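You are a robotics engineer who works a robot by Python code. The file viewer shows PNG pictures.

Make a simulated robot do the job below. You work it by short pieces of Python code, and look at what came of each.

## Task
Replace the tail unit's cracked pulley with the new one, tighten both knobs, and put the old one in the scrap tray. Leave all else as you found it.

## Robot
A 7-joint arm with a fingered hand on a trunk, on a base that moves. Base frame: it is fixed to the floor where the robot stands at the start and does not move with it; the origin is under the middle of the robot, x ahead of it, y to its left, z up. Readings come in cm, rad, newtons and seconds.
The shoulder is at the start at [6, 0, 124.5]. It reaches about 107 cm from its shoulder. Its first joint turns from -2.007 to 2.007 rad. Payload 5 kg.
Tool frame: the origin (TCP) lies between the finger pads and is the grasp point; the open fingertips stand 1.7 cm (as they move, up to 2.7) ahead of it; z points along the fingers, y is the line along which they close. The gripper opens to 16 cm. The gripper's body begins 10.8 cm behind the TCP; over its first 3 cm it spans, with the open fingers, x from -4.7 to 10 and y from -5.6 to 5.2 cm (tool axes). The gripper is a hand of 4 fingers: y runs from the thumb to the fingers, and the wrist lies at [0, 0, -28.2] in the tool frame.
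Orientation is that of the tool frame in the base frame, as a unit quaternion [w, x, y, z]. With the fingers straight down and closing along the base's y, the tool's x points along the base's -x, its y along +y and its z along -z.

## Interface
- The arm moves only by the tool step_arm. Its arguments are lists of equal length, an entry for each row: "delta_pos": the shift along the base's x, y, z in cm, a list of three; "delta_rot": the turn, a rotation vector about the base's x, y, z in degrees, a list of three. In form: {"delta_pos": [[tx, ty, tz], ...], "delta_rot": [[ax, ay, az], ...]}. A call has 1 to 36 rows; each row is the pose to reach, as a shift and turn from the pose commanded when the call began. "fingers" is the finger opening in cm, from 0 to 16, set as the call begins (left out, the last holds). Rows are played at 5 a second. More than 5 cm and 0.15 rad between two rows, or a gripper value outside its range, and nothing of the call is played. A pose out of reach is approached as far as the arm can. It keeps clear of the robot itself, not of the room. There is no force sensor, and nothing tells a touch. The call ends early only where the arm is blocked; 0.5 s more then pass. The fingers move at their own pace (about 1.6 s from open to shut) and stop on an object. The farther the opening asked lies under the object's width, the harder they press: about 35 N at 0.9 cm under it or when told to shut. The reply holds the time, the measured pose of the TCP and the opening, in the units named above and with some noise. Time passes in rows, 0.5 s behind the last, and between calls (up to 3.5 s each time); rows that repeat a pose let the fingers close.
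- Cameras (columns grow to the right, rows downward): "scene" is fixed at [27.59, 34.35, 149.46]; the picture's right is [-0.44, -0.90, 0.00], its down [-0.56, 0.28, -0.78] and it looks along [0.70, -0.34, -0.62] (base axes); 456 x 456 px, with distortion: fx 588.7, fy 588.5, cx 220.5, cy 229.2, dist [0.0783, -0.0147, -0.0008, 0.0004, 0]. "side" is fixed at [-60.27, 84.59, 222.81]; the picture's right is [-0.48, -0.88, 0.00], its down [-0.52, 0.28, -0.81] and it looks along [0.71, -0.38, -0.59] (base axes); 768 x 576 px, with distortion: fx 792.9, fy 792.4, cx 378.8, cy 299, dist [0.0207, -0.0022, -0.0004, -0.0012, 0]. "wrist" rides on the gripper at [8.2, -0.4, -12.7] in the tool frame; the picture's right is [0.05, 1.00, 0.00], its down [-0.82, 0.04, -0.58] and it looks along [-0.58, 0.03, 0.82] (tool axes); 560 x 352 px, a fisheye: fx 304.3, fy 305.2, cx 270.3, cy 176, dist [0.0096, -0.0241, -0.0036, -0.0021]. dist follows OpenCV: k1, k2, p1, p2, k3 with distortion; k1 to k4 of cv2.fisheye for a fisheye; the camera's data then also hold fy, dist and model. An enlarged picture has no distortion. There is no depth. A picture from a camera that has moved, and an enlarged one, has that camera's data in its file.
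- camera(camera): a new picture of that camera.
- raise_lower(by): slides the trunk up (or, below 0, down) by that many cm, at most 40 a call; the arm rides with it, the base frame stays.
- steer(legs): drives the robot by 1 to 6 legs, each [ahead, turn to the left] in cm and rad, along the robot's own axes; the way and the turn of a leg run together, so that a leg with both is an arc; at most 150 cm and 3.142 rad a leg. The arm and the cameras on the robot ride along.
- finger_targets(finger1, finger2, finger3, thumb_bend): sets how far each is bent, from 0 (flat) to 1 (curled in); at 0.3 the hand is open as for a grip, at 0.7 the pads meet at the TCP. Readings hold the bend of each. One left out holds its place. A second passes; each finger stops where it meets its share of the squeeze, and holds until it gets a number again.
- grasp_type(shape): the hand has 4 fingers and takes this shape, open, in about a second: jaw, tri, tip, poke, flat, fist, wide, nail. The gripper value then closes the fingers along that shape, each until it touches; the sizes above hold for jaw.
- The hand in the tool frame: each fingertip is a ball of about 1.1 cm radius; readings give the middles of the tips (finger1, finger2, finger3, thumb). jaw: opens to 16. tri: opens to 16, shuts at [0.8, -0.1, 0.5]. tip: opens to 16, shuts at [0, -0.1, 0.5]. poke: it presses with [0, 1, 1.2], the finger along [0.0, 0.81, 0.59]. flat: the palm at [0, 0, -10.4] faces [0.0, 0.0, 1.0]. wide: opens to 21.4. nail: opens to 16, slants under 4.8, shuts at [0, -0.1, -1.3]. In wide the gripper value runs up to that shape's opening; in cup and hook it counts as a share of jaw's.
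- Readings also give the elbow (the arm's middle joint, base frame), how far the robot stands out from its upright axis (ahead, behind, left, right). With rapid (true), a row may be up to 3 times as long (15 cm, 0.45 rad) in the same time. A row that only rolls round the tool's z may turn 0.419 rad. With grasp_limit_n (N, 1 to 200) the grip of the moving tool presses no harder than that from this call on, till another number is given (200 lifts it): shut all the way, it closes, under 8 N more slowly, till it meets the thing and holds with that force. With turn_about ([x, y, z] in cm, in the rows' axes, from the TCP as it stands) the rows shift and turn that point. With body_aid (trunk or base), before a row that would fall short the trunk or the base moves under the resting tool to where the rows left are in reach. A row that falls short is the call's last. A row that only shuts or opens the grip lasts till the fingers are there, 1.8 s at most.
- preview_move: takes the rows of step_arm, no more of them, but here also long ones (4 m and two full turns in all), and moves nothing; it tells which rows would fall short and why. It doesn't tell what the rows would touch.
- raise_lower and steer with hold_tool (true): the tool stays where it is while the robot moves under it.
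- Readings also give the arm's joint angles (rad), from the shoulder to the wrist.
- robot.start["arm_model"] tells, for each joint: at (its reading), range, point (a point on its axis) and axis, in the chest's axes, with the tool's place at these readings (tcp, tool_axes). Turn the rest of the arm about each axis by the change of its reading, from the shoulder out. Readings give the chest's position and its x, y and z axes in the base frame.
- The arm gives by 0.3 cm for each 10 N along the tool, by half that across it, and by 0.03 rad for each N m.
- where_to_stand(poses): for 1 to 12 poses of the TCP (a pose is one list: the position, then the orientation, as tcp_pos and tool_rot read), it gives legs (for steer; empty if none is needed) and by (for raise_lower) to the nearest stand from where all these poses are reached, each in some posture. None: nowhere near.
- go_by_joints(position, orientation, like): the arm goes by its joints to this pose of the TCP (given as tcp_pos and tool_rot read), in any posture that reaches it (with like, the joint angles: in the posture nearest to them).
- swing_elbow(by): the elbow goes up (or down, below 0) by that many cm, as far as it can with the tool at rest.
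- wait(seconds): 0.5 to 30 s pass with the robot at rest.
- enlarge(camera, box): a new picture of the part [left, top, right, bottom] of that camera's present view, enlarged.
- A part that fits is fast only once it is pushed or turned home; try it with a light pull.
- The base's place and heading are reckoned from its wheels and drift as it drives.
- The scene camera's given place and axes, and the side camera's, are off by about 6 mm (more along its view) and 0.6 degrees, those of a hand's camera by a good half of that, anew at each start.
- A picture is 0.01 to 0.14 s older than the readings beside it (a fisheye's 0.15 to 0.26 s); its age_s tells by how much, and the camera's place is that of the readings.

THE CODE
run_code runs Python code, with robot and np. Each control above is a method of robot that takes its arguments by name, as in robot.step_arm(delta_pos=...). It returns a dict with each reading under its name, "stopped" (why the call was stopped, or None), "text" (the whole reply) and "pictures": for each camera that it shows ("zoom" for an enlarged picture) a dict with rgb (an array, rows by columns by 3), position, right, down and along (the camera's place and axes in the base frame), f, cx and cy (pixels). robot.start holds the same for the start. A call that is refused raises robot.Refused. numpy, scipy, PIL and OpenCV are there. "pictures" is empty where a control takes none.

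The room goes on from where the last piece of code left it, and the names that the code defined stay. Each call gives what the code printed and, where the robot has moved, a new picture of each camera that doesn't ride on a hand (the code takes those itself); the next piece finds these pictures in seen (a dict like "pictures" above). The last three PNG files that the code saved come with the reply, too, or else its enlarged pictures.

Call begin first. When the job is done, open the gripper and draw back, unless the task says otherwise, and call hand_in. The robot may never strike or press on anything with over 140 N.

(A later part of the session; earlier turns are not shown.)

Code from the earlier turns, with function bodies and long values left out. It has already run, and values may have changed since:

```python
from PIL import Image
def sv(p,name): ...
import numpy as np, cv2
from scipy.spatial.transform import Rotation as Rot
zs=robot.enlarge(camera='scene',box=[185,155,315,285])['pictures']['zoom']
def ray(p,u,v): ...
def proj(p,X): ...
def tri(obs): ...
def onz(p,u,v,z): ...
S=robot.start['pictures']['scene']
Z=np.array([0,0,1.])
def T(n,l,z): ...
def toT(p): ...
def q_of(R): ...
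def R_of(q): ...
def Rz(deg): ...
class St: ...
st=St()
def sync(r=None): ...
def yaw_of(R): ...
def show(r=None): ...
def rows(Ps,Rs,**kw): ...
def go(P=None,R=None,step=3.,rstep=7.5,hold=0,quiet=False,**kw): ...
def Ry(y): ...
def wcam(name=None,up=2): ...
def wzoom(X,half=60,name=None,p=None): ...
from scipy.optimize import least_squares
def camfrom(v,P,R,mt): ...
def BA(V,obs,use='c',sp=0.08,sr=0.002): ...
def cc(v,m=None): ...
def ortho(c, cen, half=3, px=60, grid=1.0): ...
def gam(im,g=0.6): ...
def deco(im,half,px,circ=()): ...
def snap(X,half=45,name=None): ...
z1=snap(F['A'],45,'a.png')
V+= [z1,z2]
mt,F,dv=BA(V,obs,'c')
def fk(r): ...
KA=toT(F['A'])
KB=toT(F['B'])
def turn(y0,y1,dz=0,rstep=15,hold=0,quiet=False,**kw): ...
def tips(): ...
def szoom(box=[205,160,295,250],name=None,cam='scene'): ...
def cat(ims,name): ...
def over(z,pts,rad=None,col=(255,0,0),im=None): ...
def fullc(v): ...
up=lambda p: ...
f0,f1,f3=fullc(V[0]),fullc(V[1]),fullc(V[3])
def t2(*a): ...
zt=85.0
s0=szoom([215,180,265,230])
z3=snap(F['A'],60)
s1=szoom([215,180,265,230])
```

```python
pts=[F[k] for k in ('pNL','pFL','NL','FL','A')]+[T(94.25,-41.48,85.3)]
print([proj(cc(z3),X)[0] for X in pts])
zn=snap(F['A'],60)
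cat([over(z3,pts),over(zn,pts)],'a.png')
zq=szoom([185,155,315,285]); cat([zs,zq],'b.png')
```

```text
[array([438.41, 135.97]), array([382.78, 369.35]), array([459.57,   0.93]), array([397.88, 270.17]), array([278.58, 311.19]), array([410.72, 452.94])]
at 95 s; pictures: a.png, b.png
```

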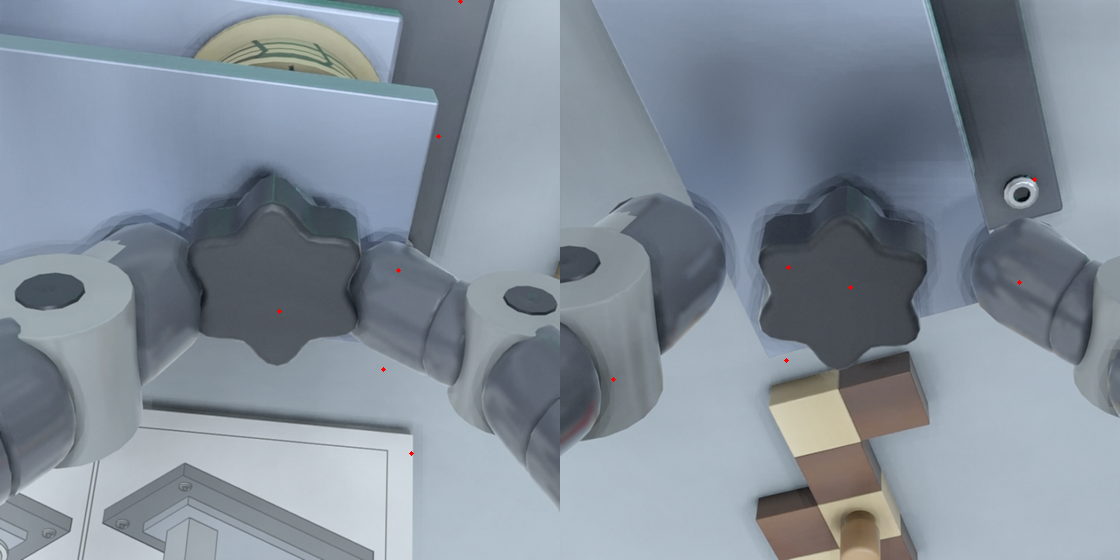

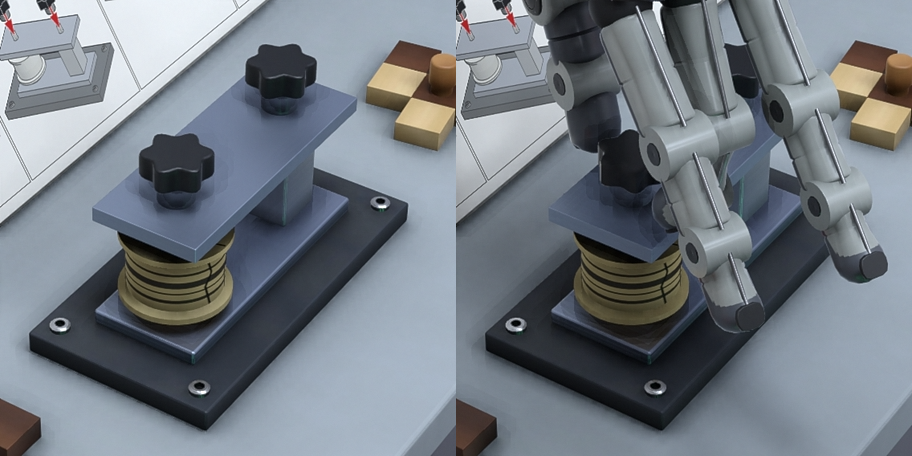

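```python
def find_screw(z,X,win=22):
    c=cc(z); u,v=proj(c,X)[0]; d=(X-c['position'])@c['along']; s=c['f']/d
    win=int(s*0.95); 
    if not(win<u<559-win and win<v<559-win): return None
    g=z['rgb'].astype(float).mean(2); u0,v0=int(u),int(v)
    sub=g[v0-win:v0+win+1,u0-win:u0+win+1]
    thr=(np.percentile(sub,25)+np.percentile(sub,98))/2
    m=(sub>thr).astype('u1')
    cs,h=cv2.findContours(m,cv2.RETR_CCOMP,cv2.CHAIN_APPROX_NONE)
    best=None
    for k,cn in enumerate(cs):
        if h[0][k][3]>=0 and len(cn)>8:
            a=cv2.contourArea(cn); rr=np.sqrt(a/np.pi)/s
            if 0.12<rr<0.4:
                M=cv2.moments(cn); best=(u0-win+M['m10']/M['m00'],v0-win+M['m01']/M['m00'])
    return best
def loc(z,verbose=True):
    c=cc(z); out=[]
    for k in ('NL','FL','NR','FR'):
        uv=find_screw(z,F[k])
        if uv is None: continue
        X=onz(c,*uv,F[k][2]); out.append(toT(F[k]-X)[:2])
        if verbose: print('   ',k,np.array(uv),'tool is off by',out[-1])
    return np.mean(out,0) if out else None
for v in V: print(loc(v,False),end=' ')
print(); loc(zn)
go(T(KA[0],KA[1],99.5),hold=1)
y=-295
for y1 in (-295,-205,-115,-25,-115,-205,-295):
    if y1!=y: turn(y,y1,rstep=15,hold=1)
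    y=y1
    z=snap(T(82.5,-49,86),100); loc(z)
```

```text
[-0.12  0.12] [-0.12 -0.01] [-0.03  0.05] [ 0.04 -0.11] [ 0.01 -0.03] [ 0.16 -0.09] None [0.03 0.04] 
    NL [461.41 194.3 ] tool is off by [-0.47 -0.34]
t 95.9 T [ 82.5  -47.68  99.42] yaw 64.8 err [-0.03 -0.04 -0.08] rerr [-0.11 -0.03 -0.22] open 4.71 q [-0.01  0.49 -0.41  2.06  0.12  0.75  2.79] stop None
    NL [373.2  320.13] tool is off by [ 0.02 -0.  ]
    FR [115.63  70.3 ] tool is off by [0.08 0.08]
t 97.7 T [ 82.33 -47.73  99.32] yaw -205.2 err [-0.2  -0.09 -0.18] rerr [-0.1   0.05 -0.19] open 4.71 q [ 0.29  0.46 -0.06  2.07 -0.14  0.72  1.46] stop None
    FL [156.78 254.75] tool is off by [-0.02 -0.13]
    FR [446.01 121.93] tool is off by [-0.01 -0.08]
t 99.4 T [ 82.55 -47.59  99.35] yaw -114.6 err [ 0.02  0.04 -0.15] rerr [0.04 0.25 0.43] open 4.71 q [ 0.61  0.48  0.31  2.06 -0.43  0.74  0.12] stop None
    NL [170.99 251.83] tool is off by [ 0.1  -0.09]
    FL [295.04 194.87] tool is off by [ 0.06 -0.04]
t 101.3 T [ 82.29 -47.57  99.4 ] yaw -25.2 err [-0.24  0.07 -0.1 ] rerr [-0.41 -0.04 -0.19] open 4.71 q [ 0.91  0.56  0.66  2.07 -0.75  0.8  -1.21] stop None
    NL [346.   197.29] tool is off by [ 0.05 -0.04]
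    FL [386.89 321.5 ] tool is off by [-0.03 -0.01]
    NR [100.23 309.55] tool is off by [ 0.11 -0.11]
t 103.1 T [ 82.27 -47.54  99.4 ] yaw -115.4 err [-0.26  0.1  -0.1 ] rerr [-0.14  0.07 -0.38] open 4.71 q [ 0.6   0.48  0.3   2.07 -0.43  0.73  0.13] stop None
    NL [179.38 251.23] tool is off by [-0.11  0.  ]
    FL [303.24 194.64] tool is off by [-0.12  0.06]
t 104.7 T [ 82.28 -47.53  99.45] yaw -205.2 err [-0.25  0.11 -0.05] rerr [ 0.15 -0.21 -0.19] open 4.71 q [ 0.3   0.46 -0.05  2.07 -0.14  0.71  1.46] stop None
    FL [157.62 253.62] tool is off by [-0.02  0.03]
    FR [448.31 119.62] tool is off by [-0.03  0.06]
t 106.6 T [ 82.33 -47.6   99.4 ] yaw 64.8 err [-0.2   0.03 -0.1 ] rerr [-0.12 -0.4  -0.22] open 4.71 q [-0.01  0.49 -0.41  2.07  0.13  0.74  2.79] stop None
    NL [370.72 318.89] tool is off by [-0.03  0.1 ]
at 107 s; pictures: scene, side, 134_zoom.png, 137_zoom.png, 140_zoom.png
```

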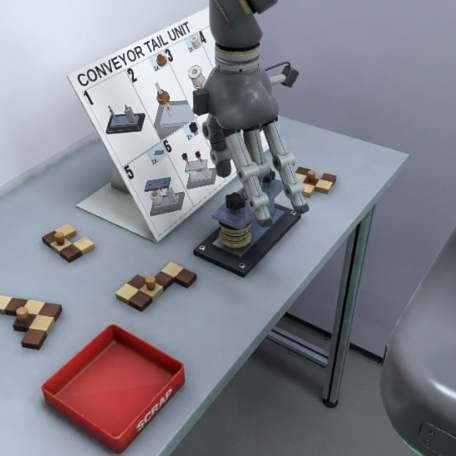

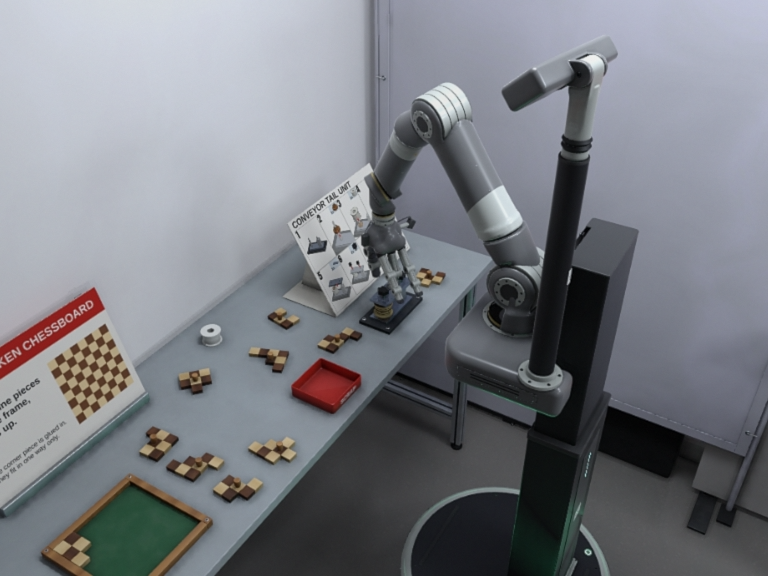

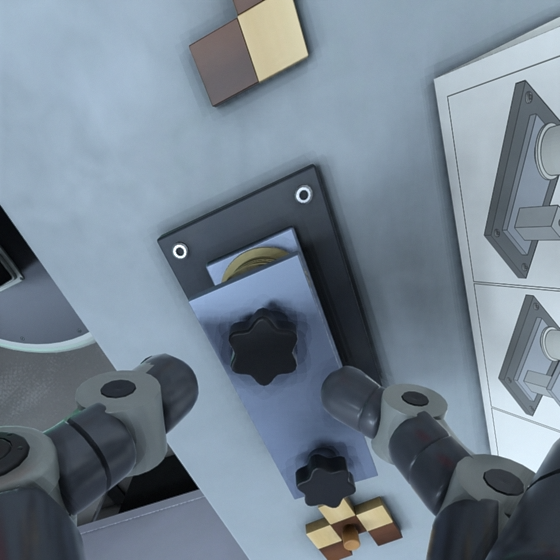

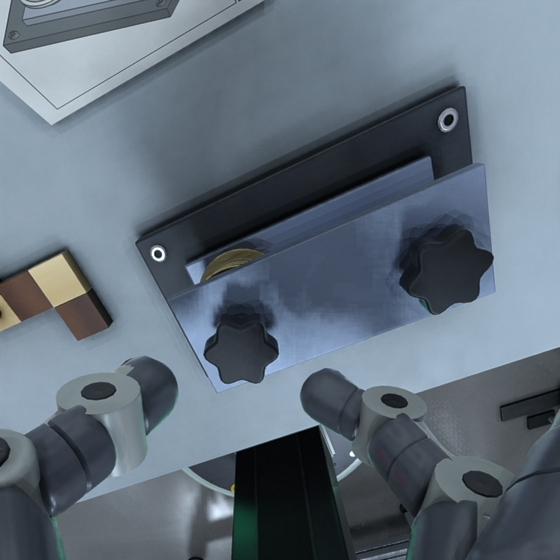

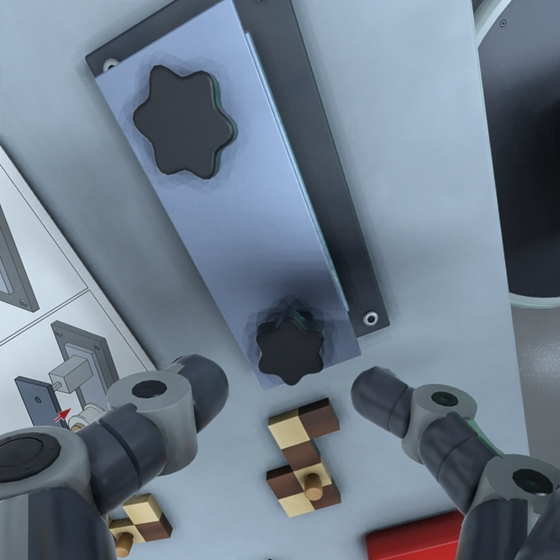

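```python
sobs=dict(FL=(59,325),NL=(199,388),NR=(380,203),A=(177,153),B=(281,64),pNL=(196,249),pFL=(93,207),pNR=(357,98))
def scam(z,x):
    c=dict(z); Q=Rot.from_rotvec(x[3:]).as_matrix()
    c.update(position=z['position']+x[:3],right=Q@z['right'],down=Q@z['down'],along=Q@z['along']); return c
def res(x):
    c=scam(zs,x); c2=scam(S,x)
    e=(proj(c,[F[k] for k in sobs])-np.array(list(sobs.values()))).ravel()
    e2=(proj(c2,[T(94.25,-41.48,85.3),T(70.0,-93.4,84.9)])-np.array([(157,242),(409,155)])).ravel()/1.5
    return np.r_[e,e2,x[:3]/2,x[3:]/0.02]
s=least_squares(res,np.zeros(6)); sx=s.x; print(sx[:3],np.degrees(sx[3:]),s.fun)
def szoomX(X,half=25,name=None):
    u,v=proj(scam(S,sx),X)[0]
    z=robot.enlarge(camera='scene',box=[int(u-half),int(v-half),int(u+half),int(v+half)])['pictures']['zoom']
    z=scam(z,sx)
    if name: sv(z,name)
    return z
turn(-295,-235,hold=1)
ims=[]
for o in (4.6,2.8):
    go(fingers=o,hold=4)
    z=szoomX(st.P-Z*0.5,38)
    tp=[st.P+st.R@np.array(st.r['fingertips'][i]) for i in (1,3)]
    im=over(z,tp,1.1)
    im=over(z,[p*[1,1,0]+Z*(st.P[2]-d) for p in tp for d in (2,2.5,3)],im=im,col=(0,255,0)); ims.append(im); tips()
cat(ims,'a.png')
o,d=ray(cc(z1),511,404); R=z1['cR']; o=R.T@(o-z1['cP']); d=R.T@d; print(o+d*(-o[0]/d[0]), 72/z1['f']*(-o[0]/d[0]))
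```

```text
[ 0.02 -0.15 -1.07] [-0.25 -0.58  1.14] [-0.19  1.35 -0.09 -1.37  0.18 -0.35  0.68  1.43  0.   -1.51  0.08  0.41 -0.49 -1.05 -0.18  1.21  0.05 -0.65 -0.11 -0.07  0.01 -0.08 -0.54 -0.22
 -0.51  0.99]
t 107.7 T [ 82.48 -47.68  99.43] yaw 125.0 err [-0.05 -0.04 -0.07] rerr [-0.15 -0.33  0.04] open 4.71 q [ 0.19  0.46 -0.18  2.07 -0.05  0.71  1.9 ] stop None
t 108.7 T [ 82.34 -47.61  99.46] yaw 124.7 err [-0.19  0.03 -0.04] rerr [-0.07 -0.25 -0.29] open 4.71 q [ 0.19  0.46 -0.18  2.07 -0.04  0.71  1.91] stop None
   tips [0.01, 3.35, 0.64] [0.07, -3.66, 0.39] open 4.71
t 110.5 T [ 82.34 -47.61  99.46] yaw 124.7 err [-0.19  0.03 -0.04] rerr [-0.07 -0.25 -0.29] open 2.67 q [ 0.19  0.46 -0.18  2.07 -0.04  0.71  1.91] stop None
   tips [-0.03, 2.39, 0.57] [0.08, -2.72, 0.49] open 2.67
[0.   3.61 1.14] 1.0703317766521039
at 111 s; pictures: scene, side, a.png
```

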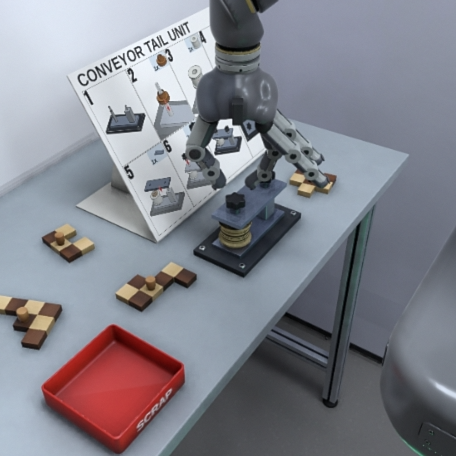

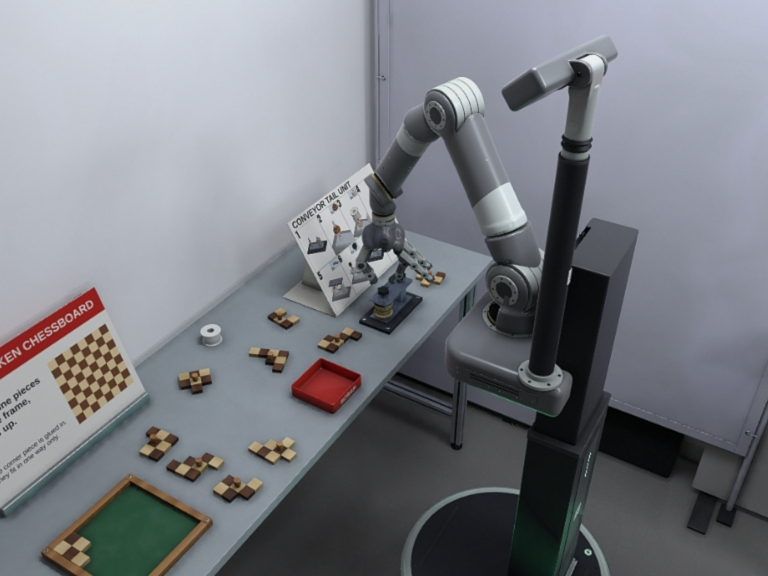

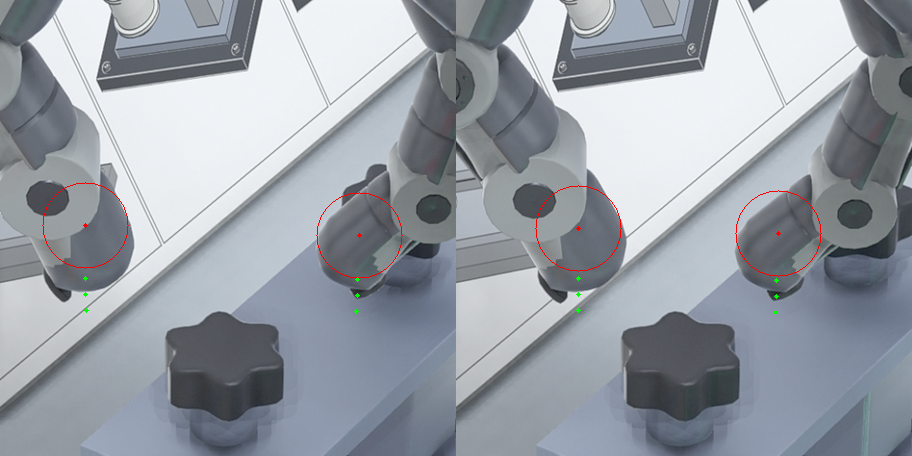

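```python
PITCH=0.125
def errT(): return toT(np.array(st.r['tcp_pos'])-st.P)-np.array([-0.17,0.03,-0.08])
def unstroke(K,zg,y0=-295,y1=5,lim=20,rstep=12):
    go(T(K[0],K[1],zg),quiet=True,step=1.5)
    go(fingers=0,hold=3,quiet=True,grasp_limit_n=lim); o0=st.r['opening']
    es=[]
    ys=np.linspace(y0,y1,4)
    for a,b in zip(ys[:-1],ys[1:]):
        r=turn(a,b,dz=PITCH*(b-a)/360,rstep=rstep,quiet=True); es.append(errT())
        if r['stopped']: return None
    zt_=snap(T(K[0],K[1],zg-0.6),60)
    P=st.P.copy(); go(P+Z*0.45,step=0.25,hold=1,quiet=True); e=errT()
    zp=snap(T(K[0],K[1],zg-0.6),60)
    print('open',o0,st.r['opening'],'errs',*es,'pull',e)
    return P,e,zt_,zp
def back(P,K,y1=5,y0=-295):
    go(P,quiet=True); go(fingers=4.7,hold=1,quiet=True)
    turn(y1,-235,rstep=20,quiet=True); z=szoom([215,180,265,230]) if K is KA else szoom([242,155,292,205])
    turn(-235,y0,rstep=15,quiet=True); return z
go(fingers=4.7,hold=3,quiet=True); turn(-235,-295,quiet=True)
zg=95.85
P,e,za,zb=unstroke(KA,zg); cat([za,zb],'a.png')
```

```text
open 2.48 2.45 errs [-0.   -0.08  0.05] [ 0.07 -0.15  0.03] [ 0.18  0.08 -0.02] pull [ 0.13  0.01 -0.42]
at 124 s; pictures: scene, side, a.png
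```

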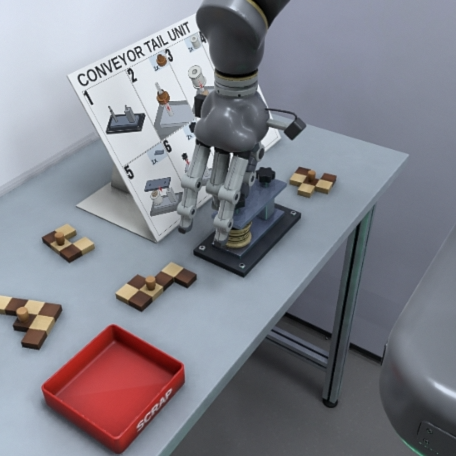

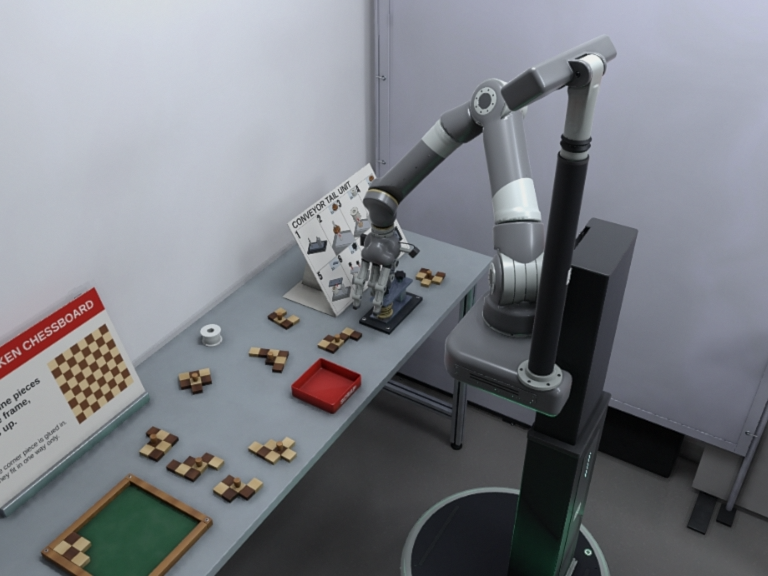

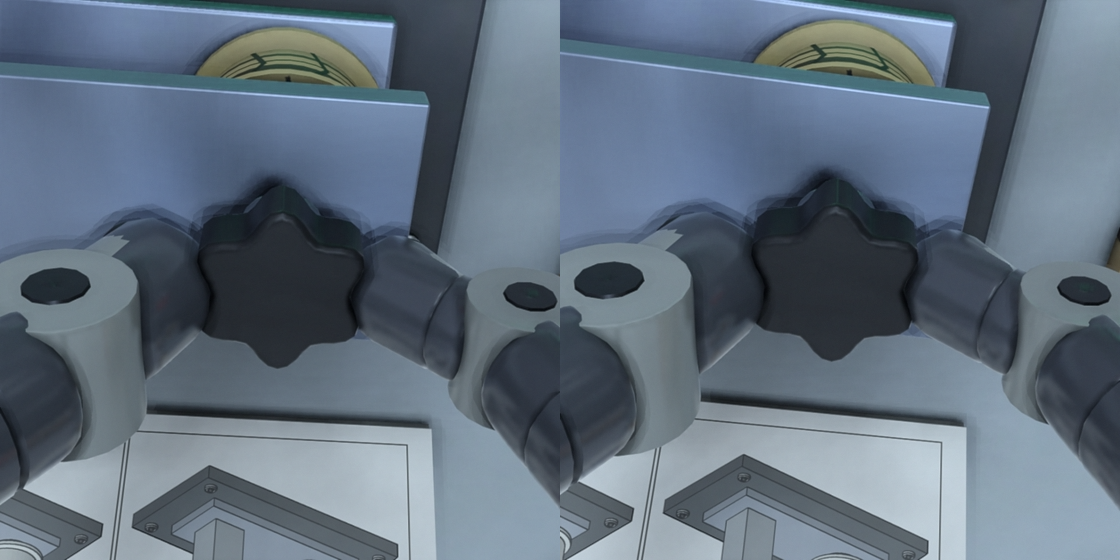

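```python
totA=630; sh=[]
for i in range(4):
    sh.append(back(P,KA)); zg=P[2]
    out=unstroke(KA,zg)
    if out is None: break
    P,e,za,zb=out; totA+=300
    if e[2]>-0.22: print('follows?'); break
print(totA,P[2]); cat([gam(s['rgb']) for s in sh],'a.png'); cat([za,zb],'b.png')
```

```text
open 2.42 2.53 errs [ 0.03 -0.07 -0.17] [ 0.08 -0.08 -0.21] [0.04 0.1  0.  ] pull [ 0.04  0.08 -0.44]
open 2.53 2.34 errs [-0.07 -0.1  -0.17] [ 0.03 -0.15 -0.16] [ 0.23 -0.02 -0.02] pull [ 0.13  0.03 -0.48]
open 2.65 2.53 errs [-0.15 -0.17 -0.06] [-0.01 -0.45 -0.1 ] [ 0.24  0.05 -0.08] pull [ 0.25  0.08 -0.14]
follows?
1530 96.26666666666674
at 173 s; pictures: scene, side, a.png, b.png
```

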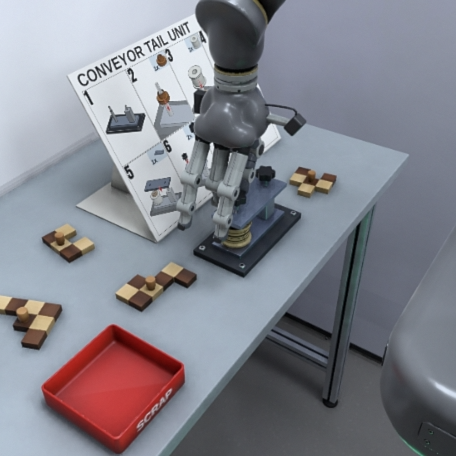

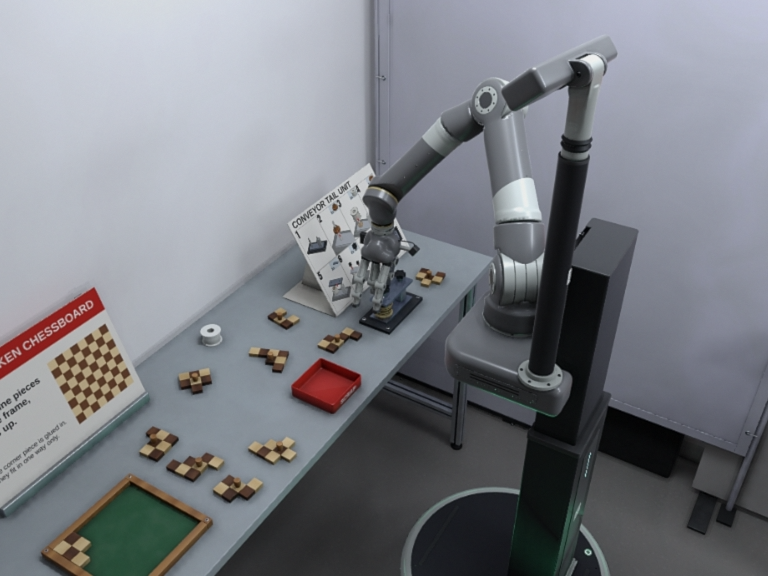

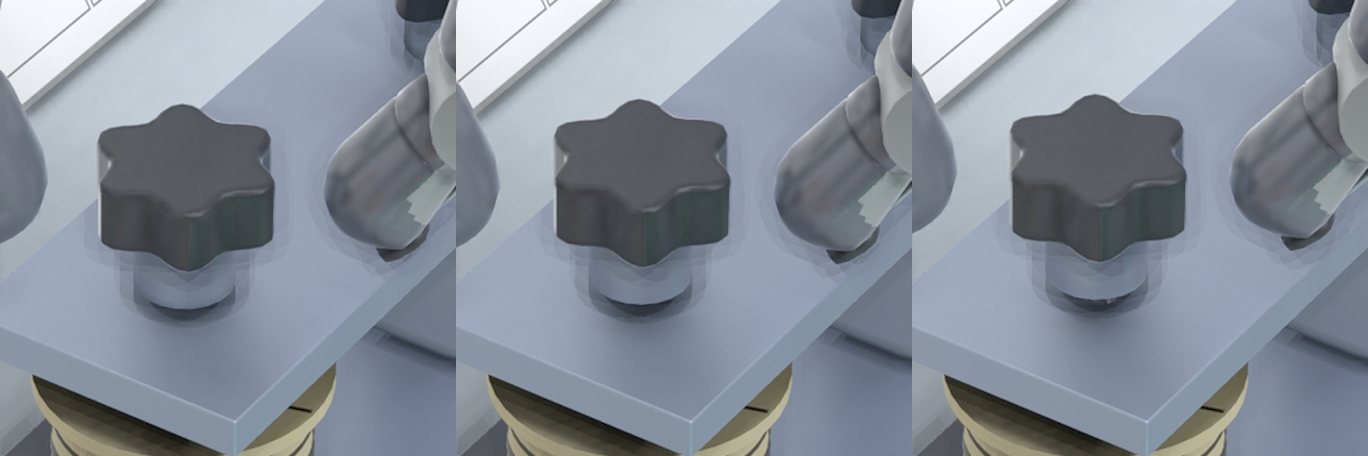

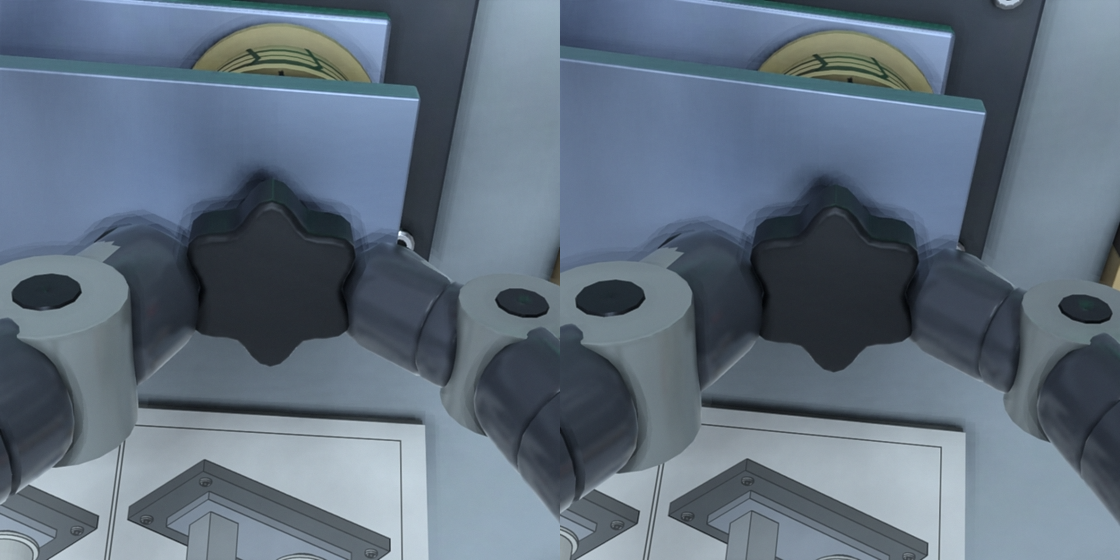

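```python
for i in range(2):
    go(st.P+Z*0.35,step=0.2,hold=1,quiet=True); e=errT(); print(st.P[2],e,st.r['opening'])
    if e[2]<-0.35: break
za=snap(st.P-Z*0.6,60); cat([zb,za],'a.png')
```

```text
97.06666666666673 [ 0.01  0.04 -0.18] 2.53
97.41666666666673 [-0.03 -0.1  -0.07] 2.53
at 174 s; pictures: scene, side, a.png
```

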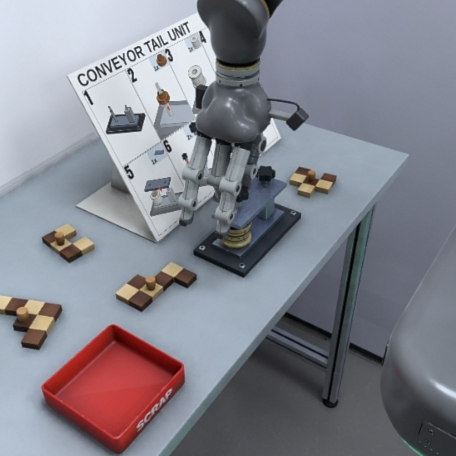

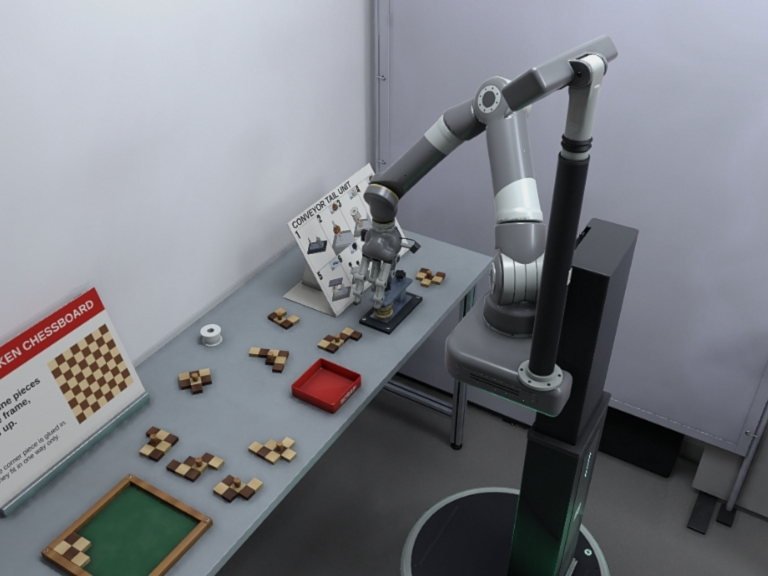

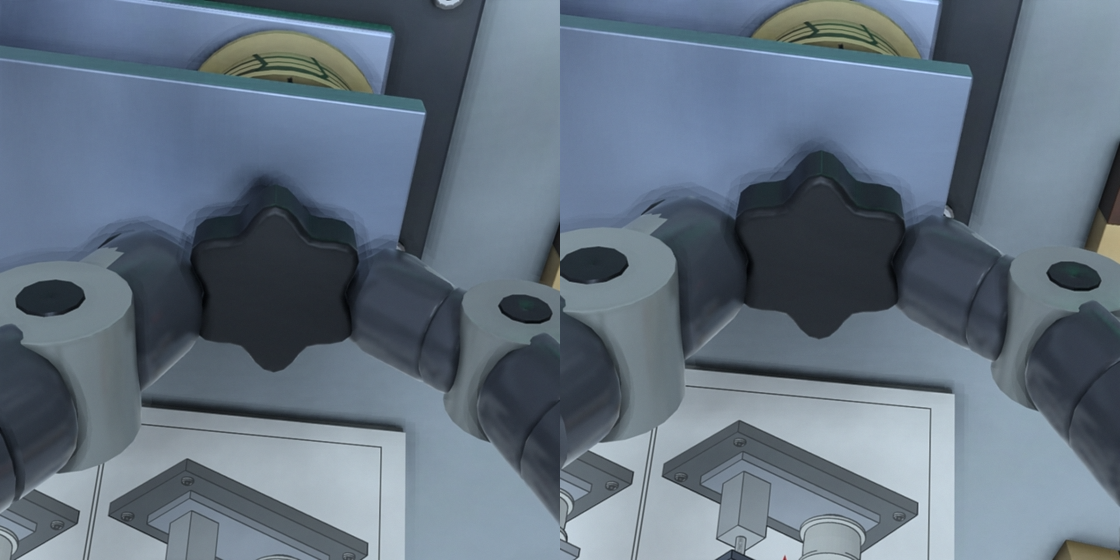

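```python
def hsnap(name=None,box=[190,105,350,265]):
    z=robot.enlarge(camera='wrist',box=box)['pictures']['zoom']; z['cP']=st.P.copy(); z['cR']=st.R.copy(); z['tcp']=np.array(st.r['tcp_pos']); z['R']=R_of(st.r['tool_rot'])
    if name: sv(z,name)
    return z
go(T(KA[0],KA[1],100),step=0.8,quiet=True)
turn(5,-235,rstep=15,hold=2)
s1=szoomX(T(KA[0],KA[1],96),35); hA0=hsnap()
for k,o in dict(bNL=[(1,226,96),(3,318,403),(4,323,349),(0,435,224)],bFL=[(1,415,103),(5,113,116),(2,117,133),(3,174,398)],bFR=[(3,150,71),(5,468,132),(4,154,61),(2,469,151)]).items():
    X,e=tri([(cc(V[i]),u,v) for i,u,v in o]); print(k,toT(X),e)
go(T(KA[0],KA[1],102),quiet=True); turn(-235,-180,quiet=True)
go(T(80,-82,102),hold=2)
w1=wcam('b.png'); w1=camfrom(w1,st.P,st.R,mt)
cat([cv2.resize(gam(s1['rgb']),(560,560)),gam(hA0['rgb'])],'a.png')
```

```text
t 179.6 T [ 82.45 -47.61  99.89] yaw 125.0 err [-0.08  0.02 -0.11] rerr [0.   0.   0.04] open 2.53 q [ 0.3   0.45 -0.06  2.06 -0.14  0.73  1.97] stop None
bNL [ 77.56 -42.83  86.07] [0.12, 0.11, 0.12, 0.08]
bFL [ 87.39 -42.67  86.07] [0.07, 0.01, 0.08, 0.07]
bFR [ 87.57 -61.49  85.86] [0.09, 0.13, 0.01, 0.21]
t 184.8 T [ 79.91 -82.03 102.2 ] yaw -179.9 err [-0.09 -0.03  0.2 ] rerr [ 0.11 -0.03  0.13] open 2.53 q [ 0.93  0.78  0.07  1.38 -0.37  1.14  0.43] stop None
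at 185 s; pictures: scene, side, b.png, a.png
```

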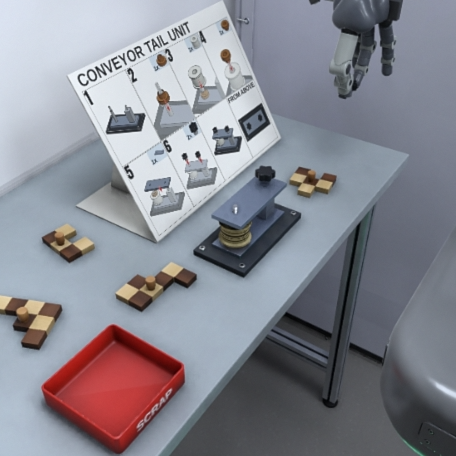

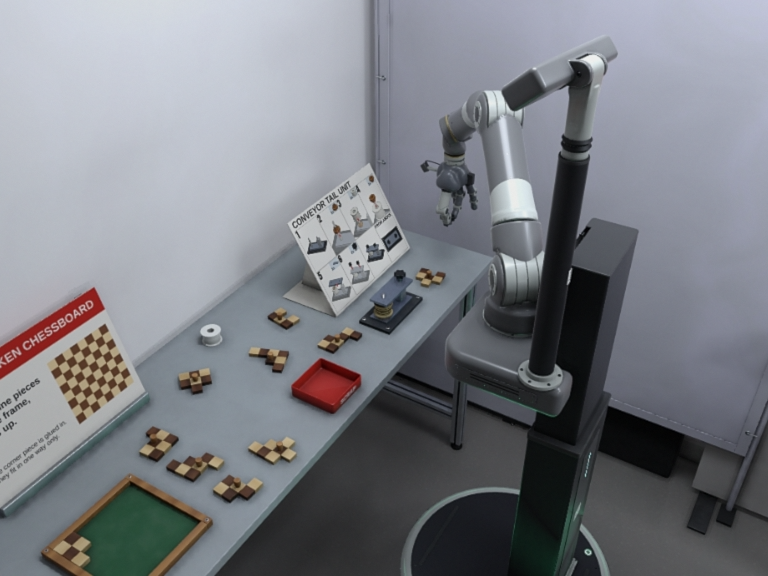

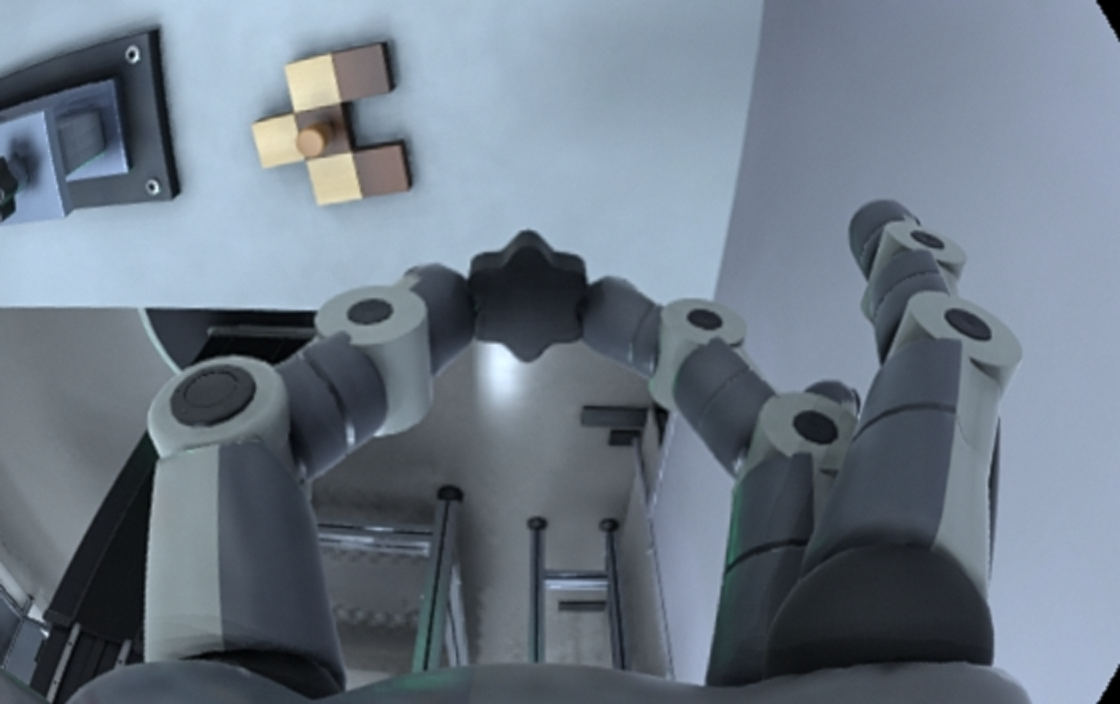

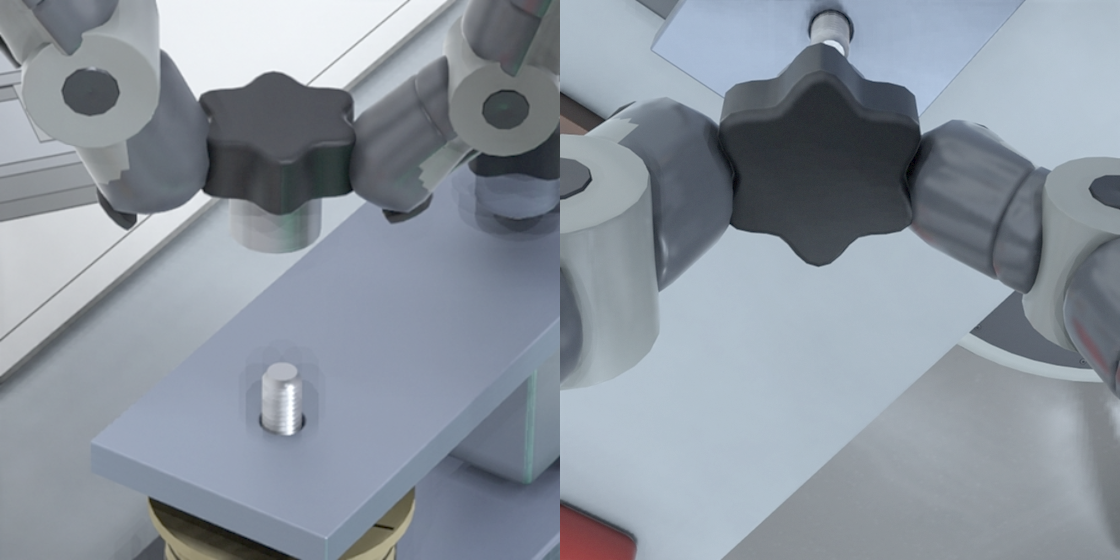

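```python
def zat(c,u,v,nl):
    o,d=ray(c,u,v); X=T(nl[0],nl[1],0); t=((X-o)[:2]@d[:2])/(d[:2]@d[:2]); return (o+t*d)[2]
c=scam(zs,sx)
print([round(zat(c,*uv,(77.56,-42.8)),2) for uv in [(207,418),(207,430)]],[round(zat(c,*uv,(87.4,-42.65)),2) for uv in [(30,337),(30,350)]])
print('plate',[round(zat(c,*uv,(79.72,-44.95)),2) for uv in [(196,249),(196,261),(193,353),(193,363)]])
print('stud top',zat(s1,282/560*456,371/560*456,KA),zat(s1,282/560*456,422/560*456,KA))
print(toT(onz(w1,760/2,0,85.1)),toT(onz(w1,718/2,290/2,85.1)),toT(onz(w1,410/2,190/2,86)),toT(onz(w1,388/2,42/2,86)),toT(onz(w1,50/2,306/2,85.1)))
PA=np.array([77.5,-85.]); PB=np.array([86.5,-85.])
go(T(*PA,92),step=2)
for z in (89.5,88.8,88.5,88.3,88.1,87.9):
    go(T(*PA,z),step=0.6,hold=1,quiet=True); print(z,errT())
zz=szoomX(T(*PA,87),25,'a.png'); hsnap('b.png')
```

```text
[np.float64(85.45), np.float64(84.72)] [np.float64(85.57), np.float64(84.76)]
plate [np.float64(92.75), np.float64(92.08), np.float64(86.73), np.float64(86.13)]
stud top 93.92143031801331 92.67038584793107
[ 88.65 -92.31  85.1 ] [ 72.45 -92.75  85.1 ] [ 77.85 -75.74  86.  ] [ 85.38 -74.88  86.  ] [ 69.9  -46.73  85.1 ]
t 186.5 T [ 77.4  -84.96  91.86] yaw -179.9 err [-0.1   0.04 -0.14] rerr [0.03 0.11 0.13] open 2.53 q [ 0.99  0.95  0.08  1.36 -0.35  0.97  0.44] stop None
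89.5 [-0.01  0.04 -0.24]
88.8 [-0.14 -0.07 -0.12]
88.5 [-0.12  0.01 -0.06]
88.3 [-0.11  0.14  0.01]
88.1 [ 0.01 -0.04 -0.13]
87.9 [-0.03  0.04 -0.08]
at 191 s; pictures: scene, side, a.png, b.png
```

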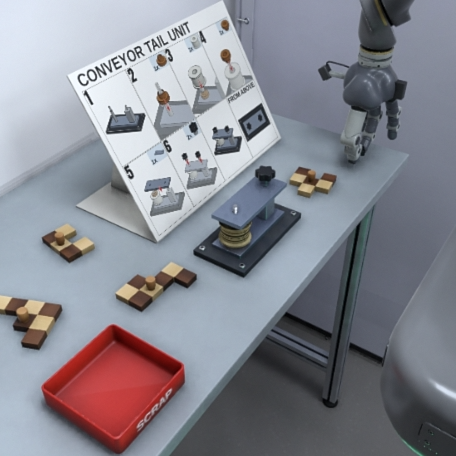

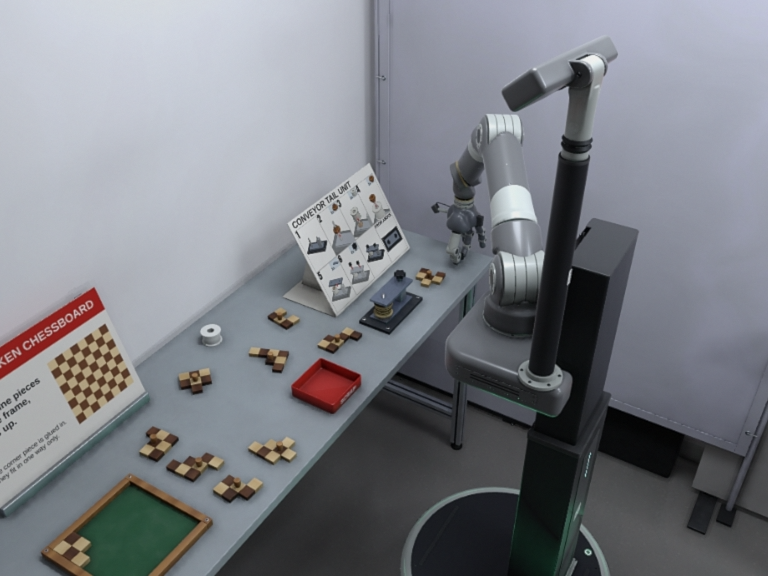

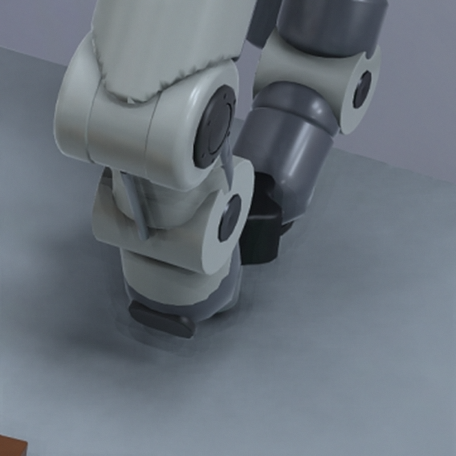

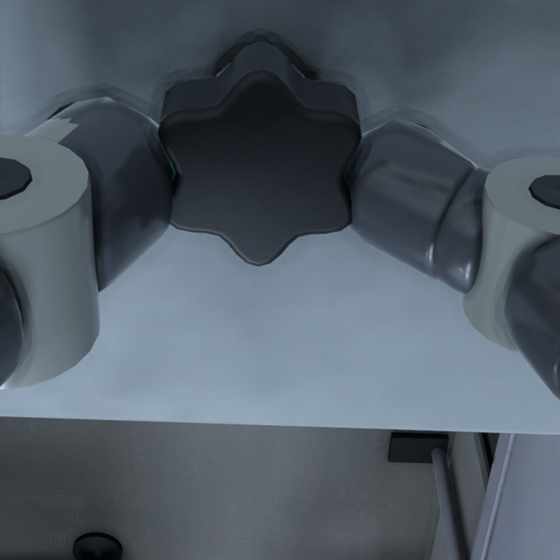

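```python
ims=[]
for z in (87.75,87.6,87.45,87.3):
    go(T(*PA,z),step=0.6,hold=1,quiet=True); e=errT(); print(z,e,toT(fk(st.r)[0])); ims.append(szoomX(T(*PA,86.5),16))
    if e[2]>0.2: break
cat(ims,'a.png'); hsnap('b.png')
```

```text
87.75 [ 0.    0.11 -0.13] [ 77.37 -84.91  87.45]
87.6 [0.01 0.09 0.  ] [ 77.34 -84.88  87.39]
87.45 [-0.05  0.06  0.15] [ 77.35 -84.91  87.35]
87.3 [-0.08  0.03  0.28] [ 77.25 -84.86  87.44]
at 193 s; pictures: scene, side, a.png, b.png
```

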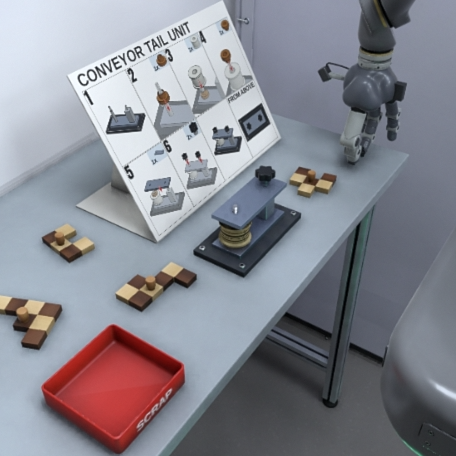

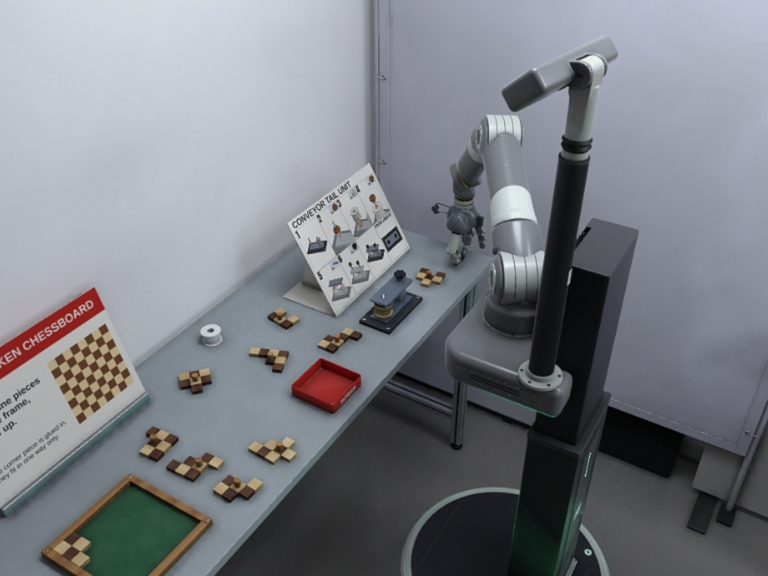

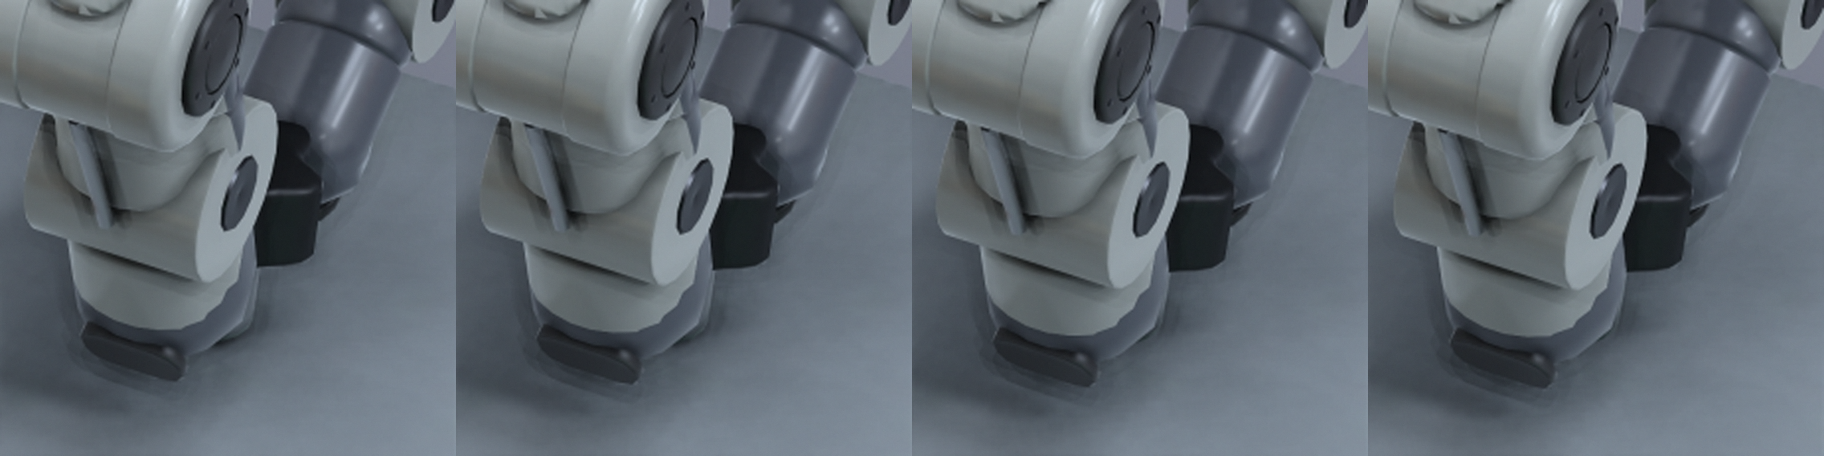

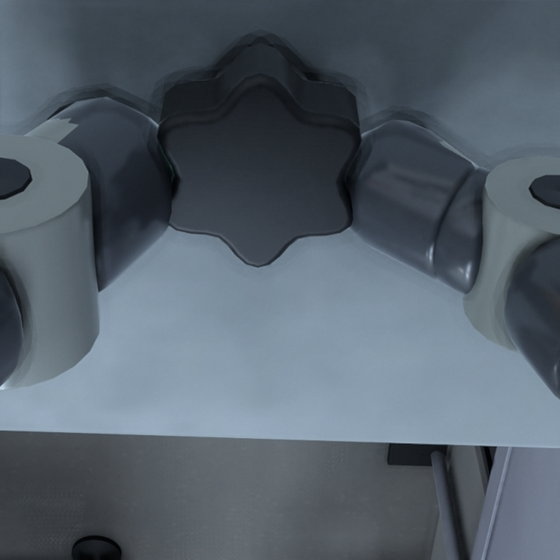

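```python
go(T(*PA,87.6),hold=1,quiet=True); go(fingers=4.6,hold=3,quiet=True)
hA1=hsnap()
go(T(*PA,92),step=1,hold=1); zA=snap(T(*PA,87.1),50)
go(T(*PA,102),quiet=True); go(T(KB[0],KB[1],102),quiet=True); turn(-180,-265,quiet=True)
go(T(KB[0],KB[1],98.5),hold=2)
zB=snap(F['B'],50)
cat([deco(gam(ortho(cc(zA),[*PA,87.1],2.5,90)),2.5,90,[1.68,1.3]),deco(gam(ortho(cc(zB),[*KB[:2],95.18],2.5,90)),2.5,90,[1.68,1.3])],'a.png')
```

```text
t 196.8 T [ 77.25 -84.76  91.72] yaw -179.9 err [-0.25  0.24 -0.28] rerr [0.   0.   0.13] open 4.52 q [ 1.    0.95  0.09  1.37 -0.36  0.96  0.45] stop None
t 203.0 T [ 82.52 -56.71  98.5 ] yaw 94.9 err [-0.12 -0.09  0.  ] rerr [-0.03  0.25 -0.13] open 4.52 q [ 0.35  0.55 -0.2   1.94 -0.04  0.77  2.22] stop None
at 203 s; pictures: scene, side, a.png
```

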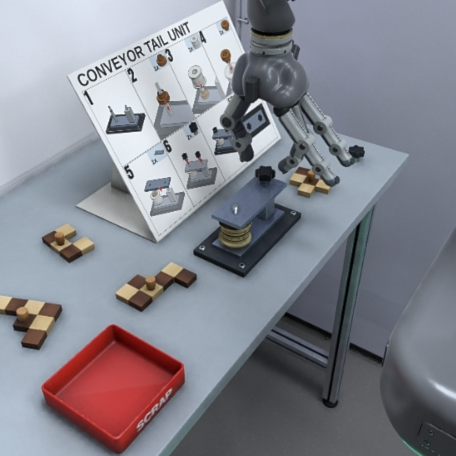

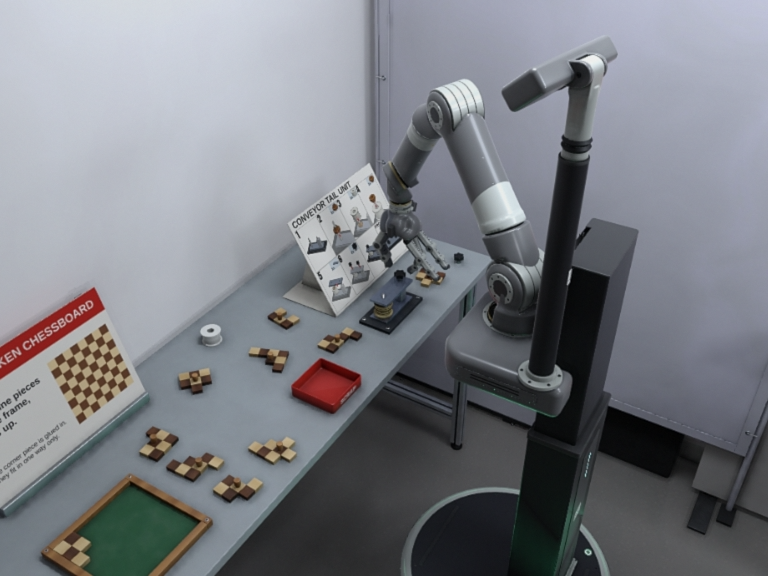

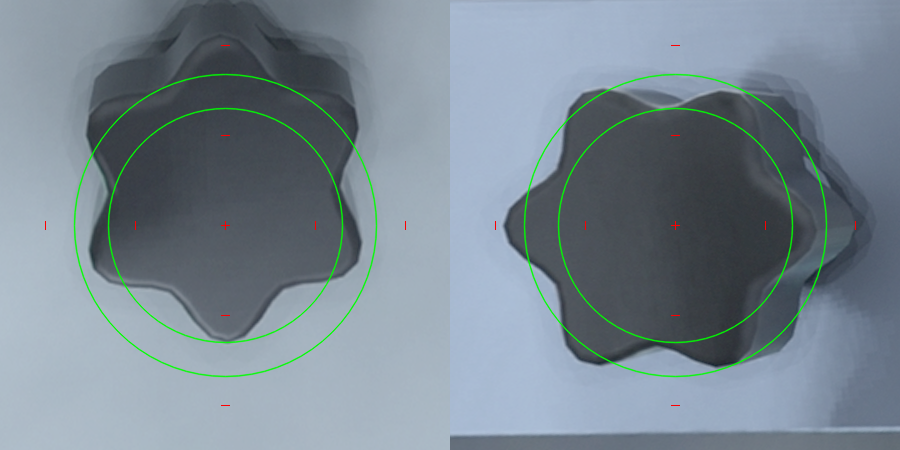

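```python
s0=szoom([242,155,292,205])
go(T(KB[0],KB[1],95.9),step=1,hold=1,quiet=True); turn(-265,-269,quiet=True)
go(fingers=0,hold=3,grasp_limit_n=35); h0=hsnap()
ims=[h0]
for a in (-269,-259,-249):
    turn(a,a+10,rstep=2.5,hold=2); ims.append(hsnap())
cat([cv2.resize(gam(i['rgb']),(400,400)) for i in ims],'a.png'); sv(s0,'b.png')
```

```text
t 207.7 T [ 82.38 -56.56  95.72] yaw 90.7 err [-0.26  0.06 -0.18] rerr [ 0.18  0.37 -0.33] open 2.67 q [ 0.34  0.61 -0.21  1.95  0.02  0.71  2.28] stop None
t 209.4 T [ 82.37 -56.55  95.72] yaw 100.8 err [-0.27  0.06 -0.18] rerr [ 0.19  0.13 -0.18] open 2.67 q [ 0.39  0.6  -0.15  1.95 -0.03  0.7   2.15] stop None
t 210.7 T [ 82.36 -56.56  95.73] yaw 110.7 err [-0.27  0.05 -0.17] rerr [-0.24  0.1  -0.26] open 2.67 q [ 0.41  0.6  -0.12  1.95 -0.07  0.7   2.02] stop None
t 212.0 T [ 82.36 -56.56  95.74] yaw 120.7 err [-0.27  0.05 -0.16] rerr [-0.41  0.24 -0.29] open 2.67 q [ 0.45  0.6  -0.08  1.95 -0.11  0.69  1.88] stop None
at 212 s; pictures: scene, side, a.png, b.png
```

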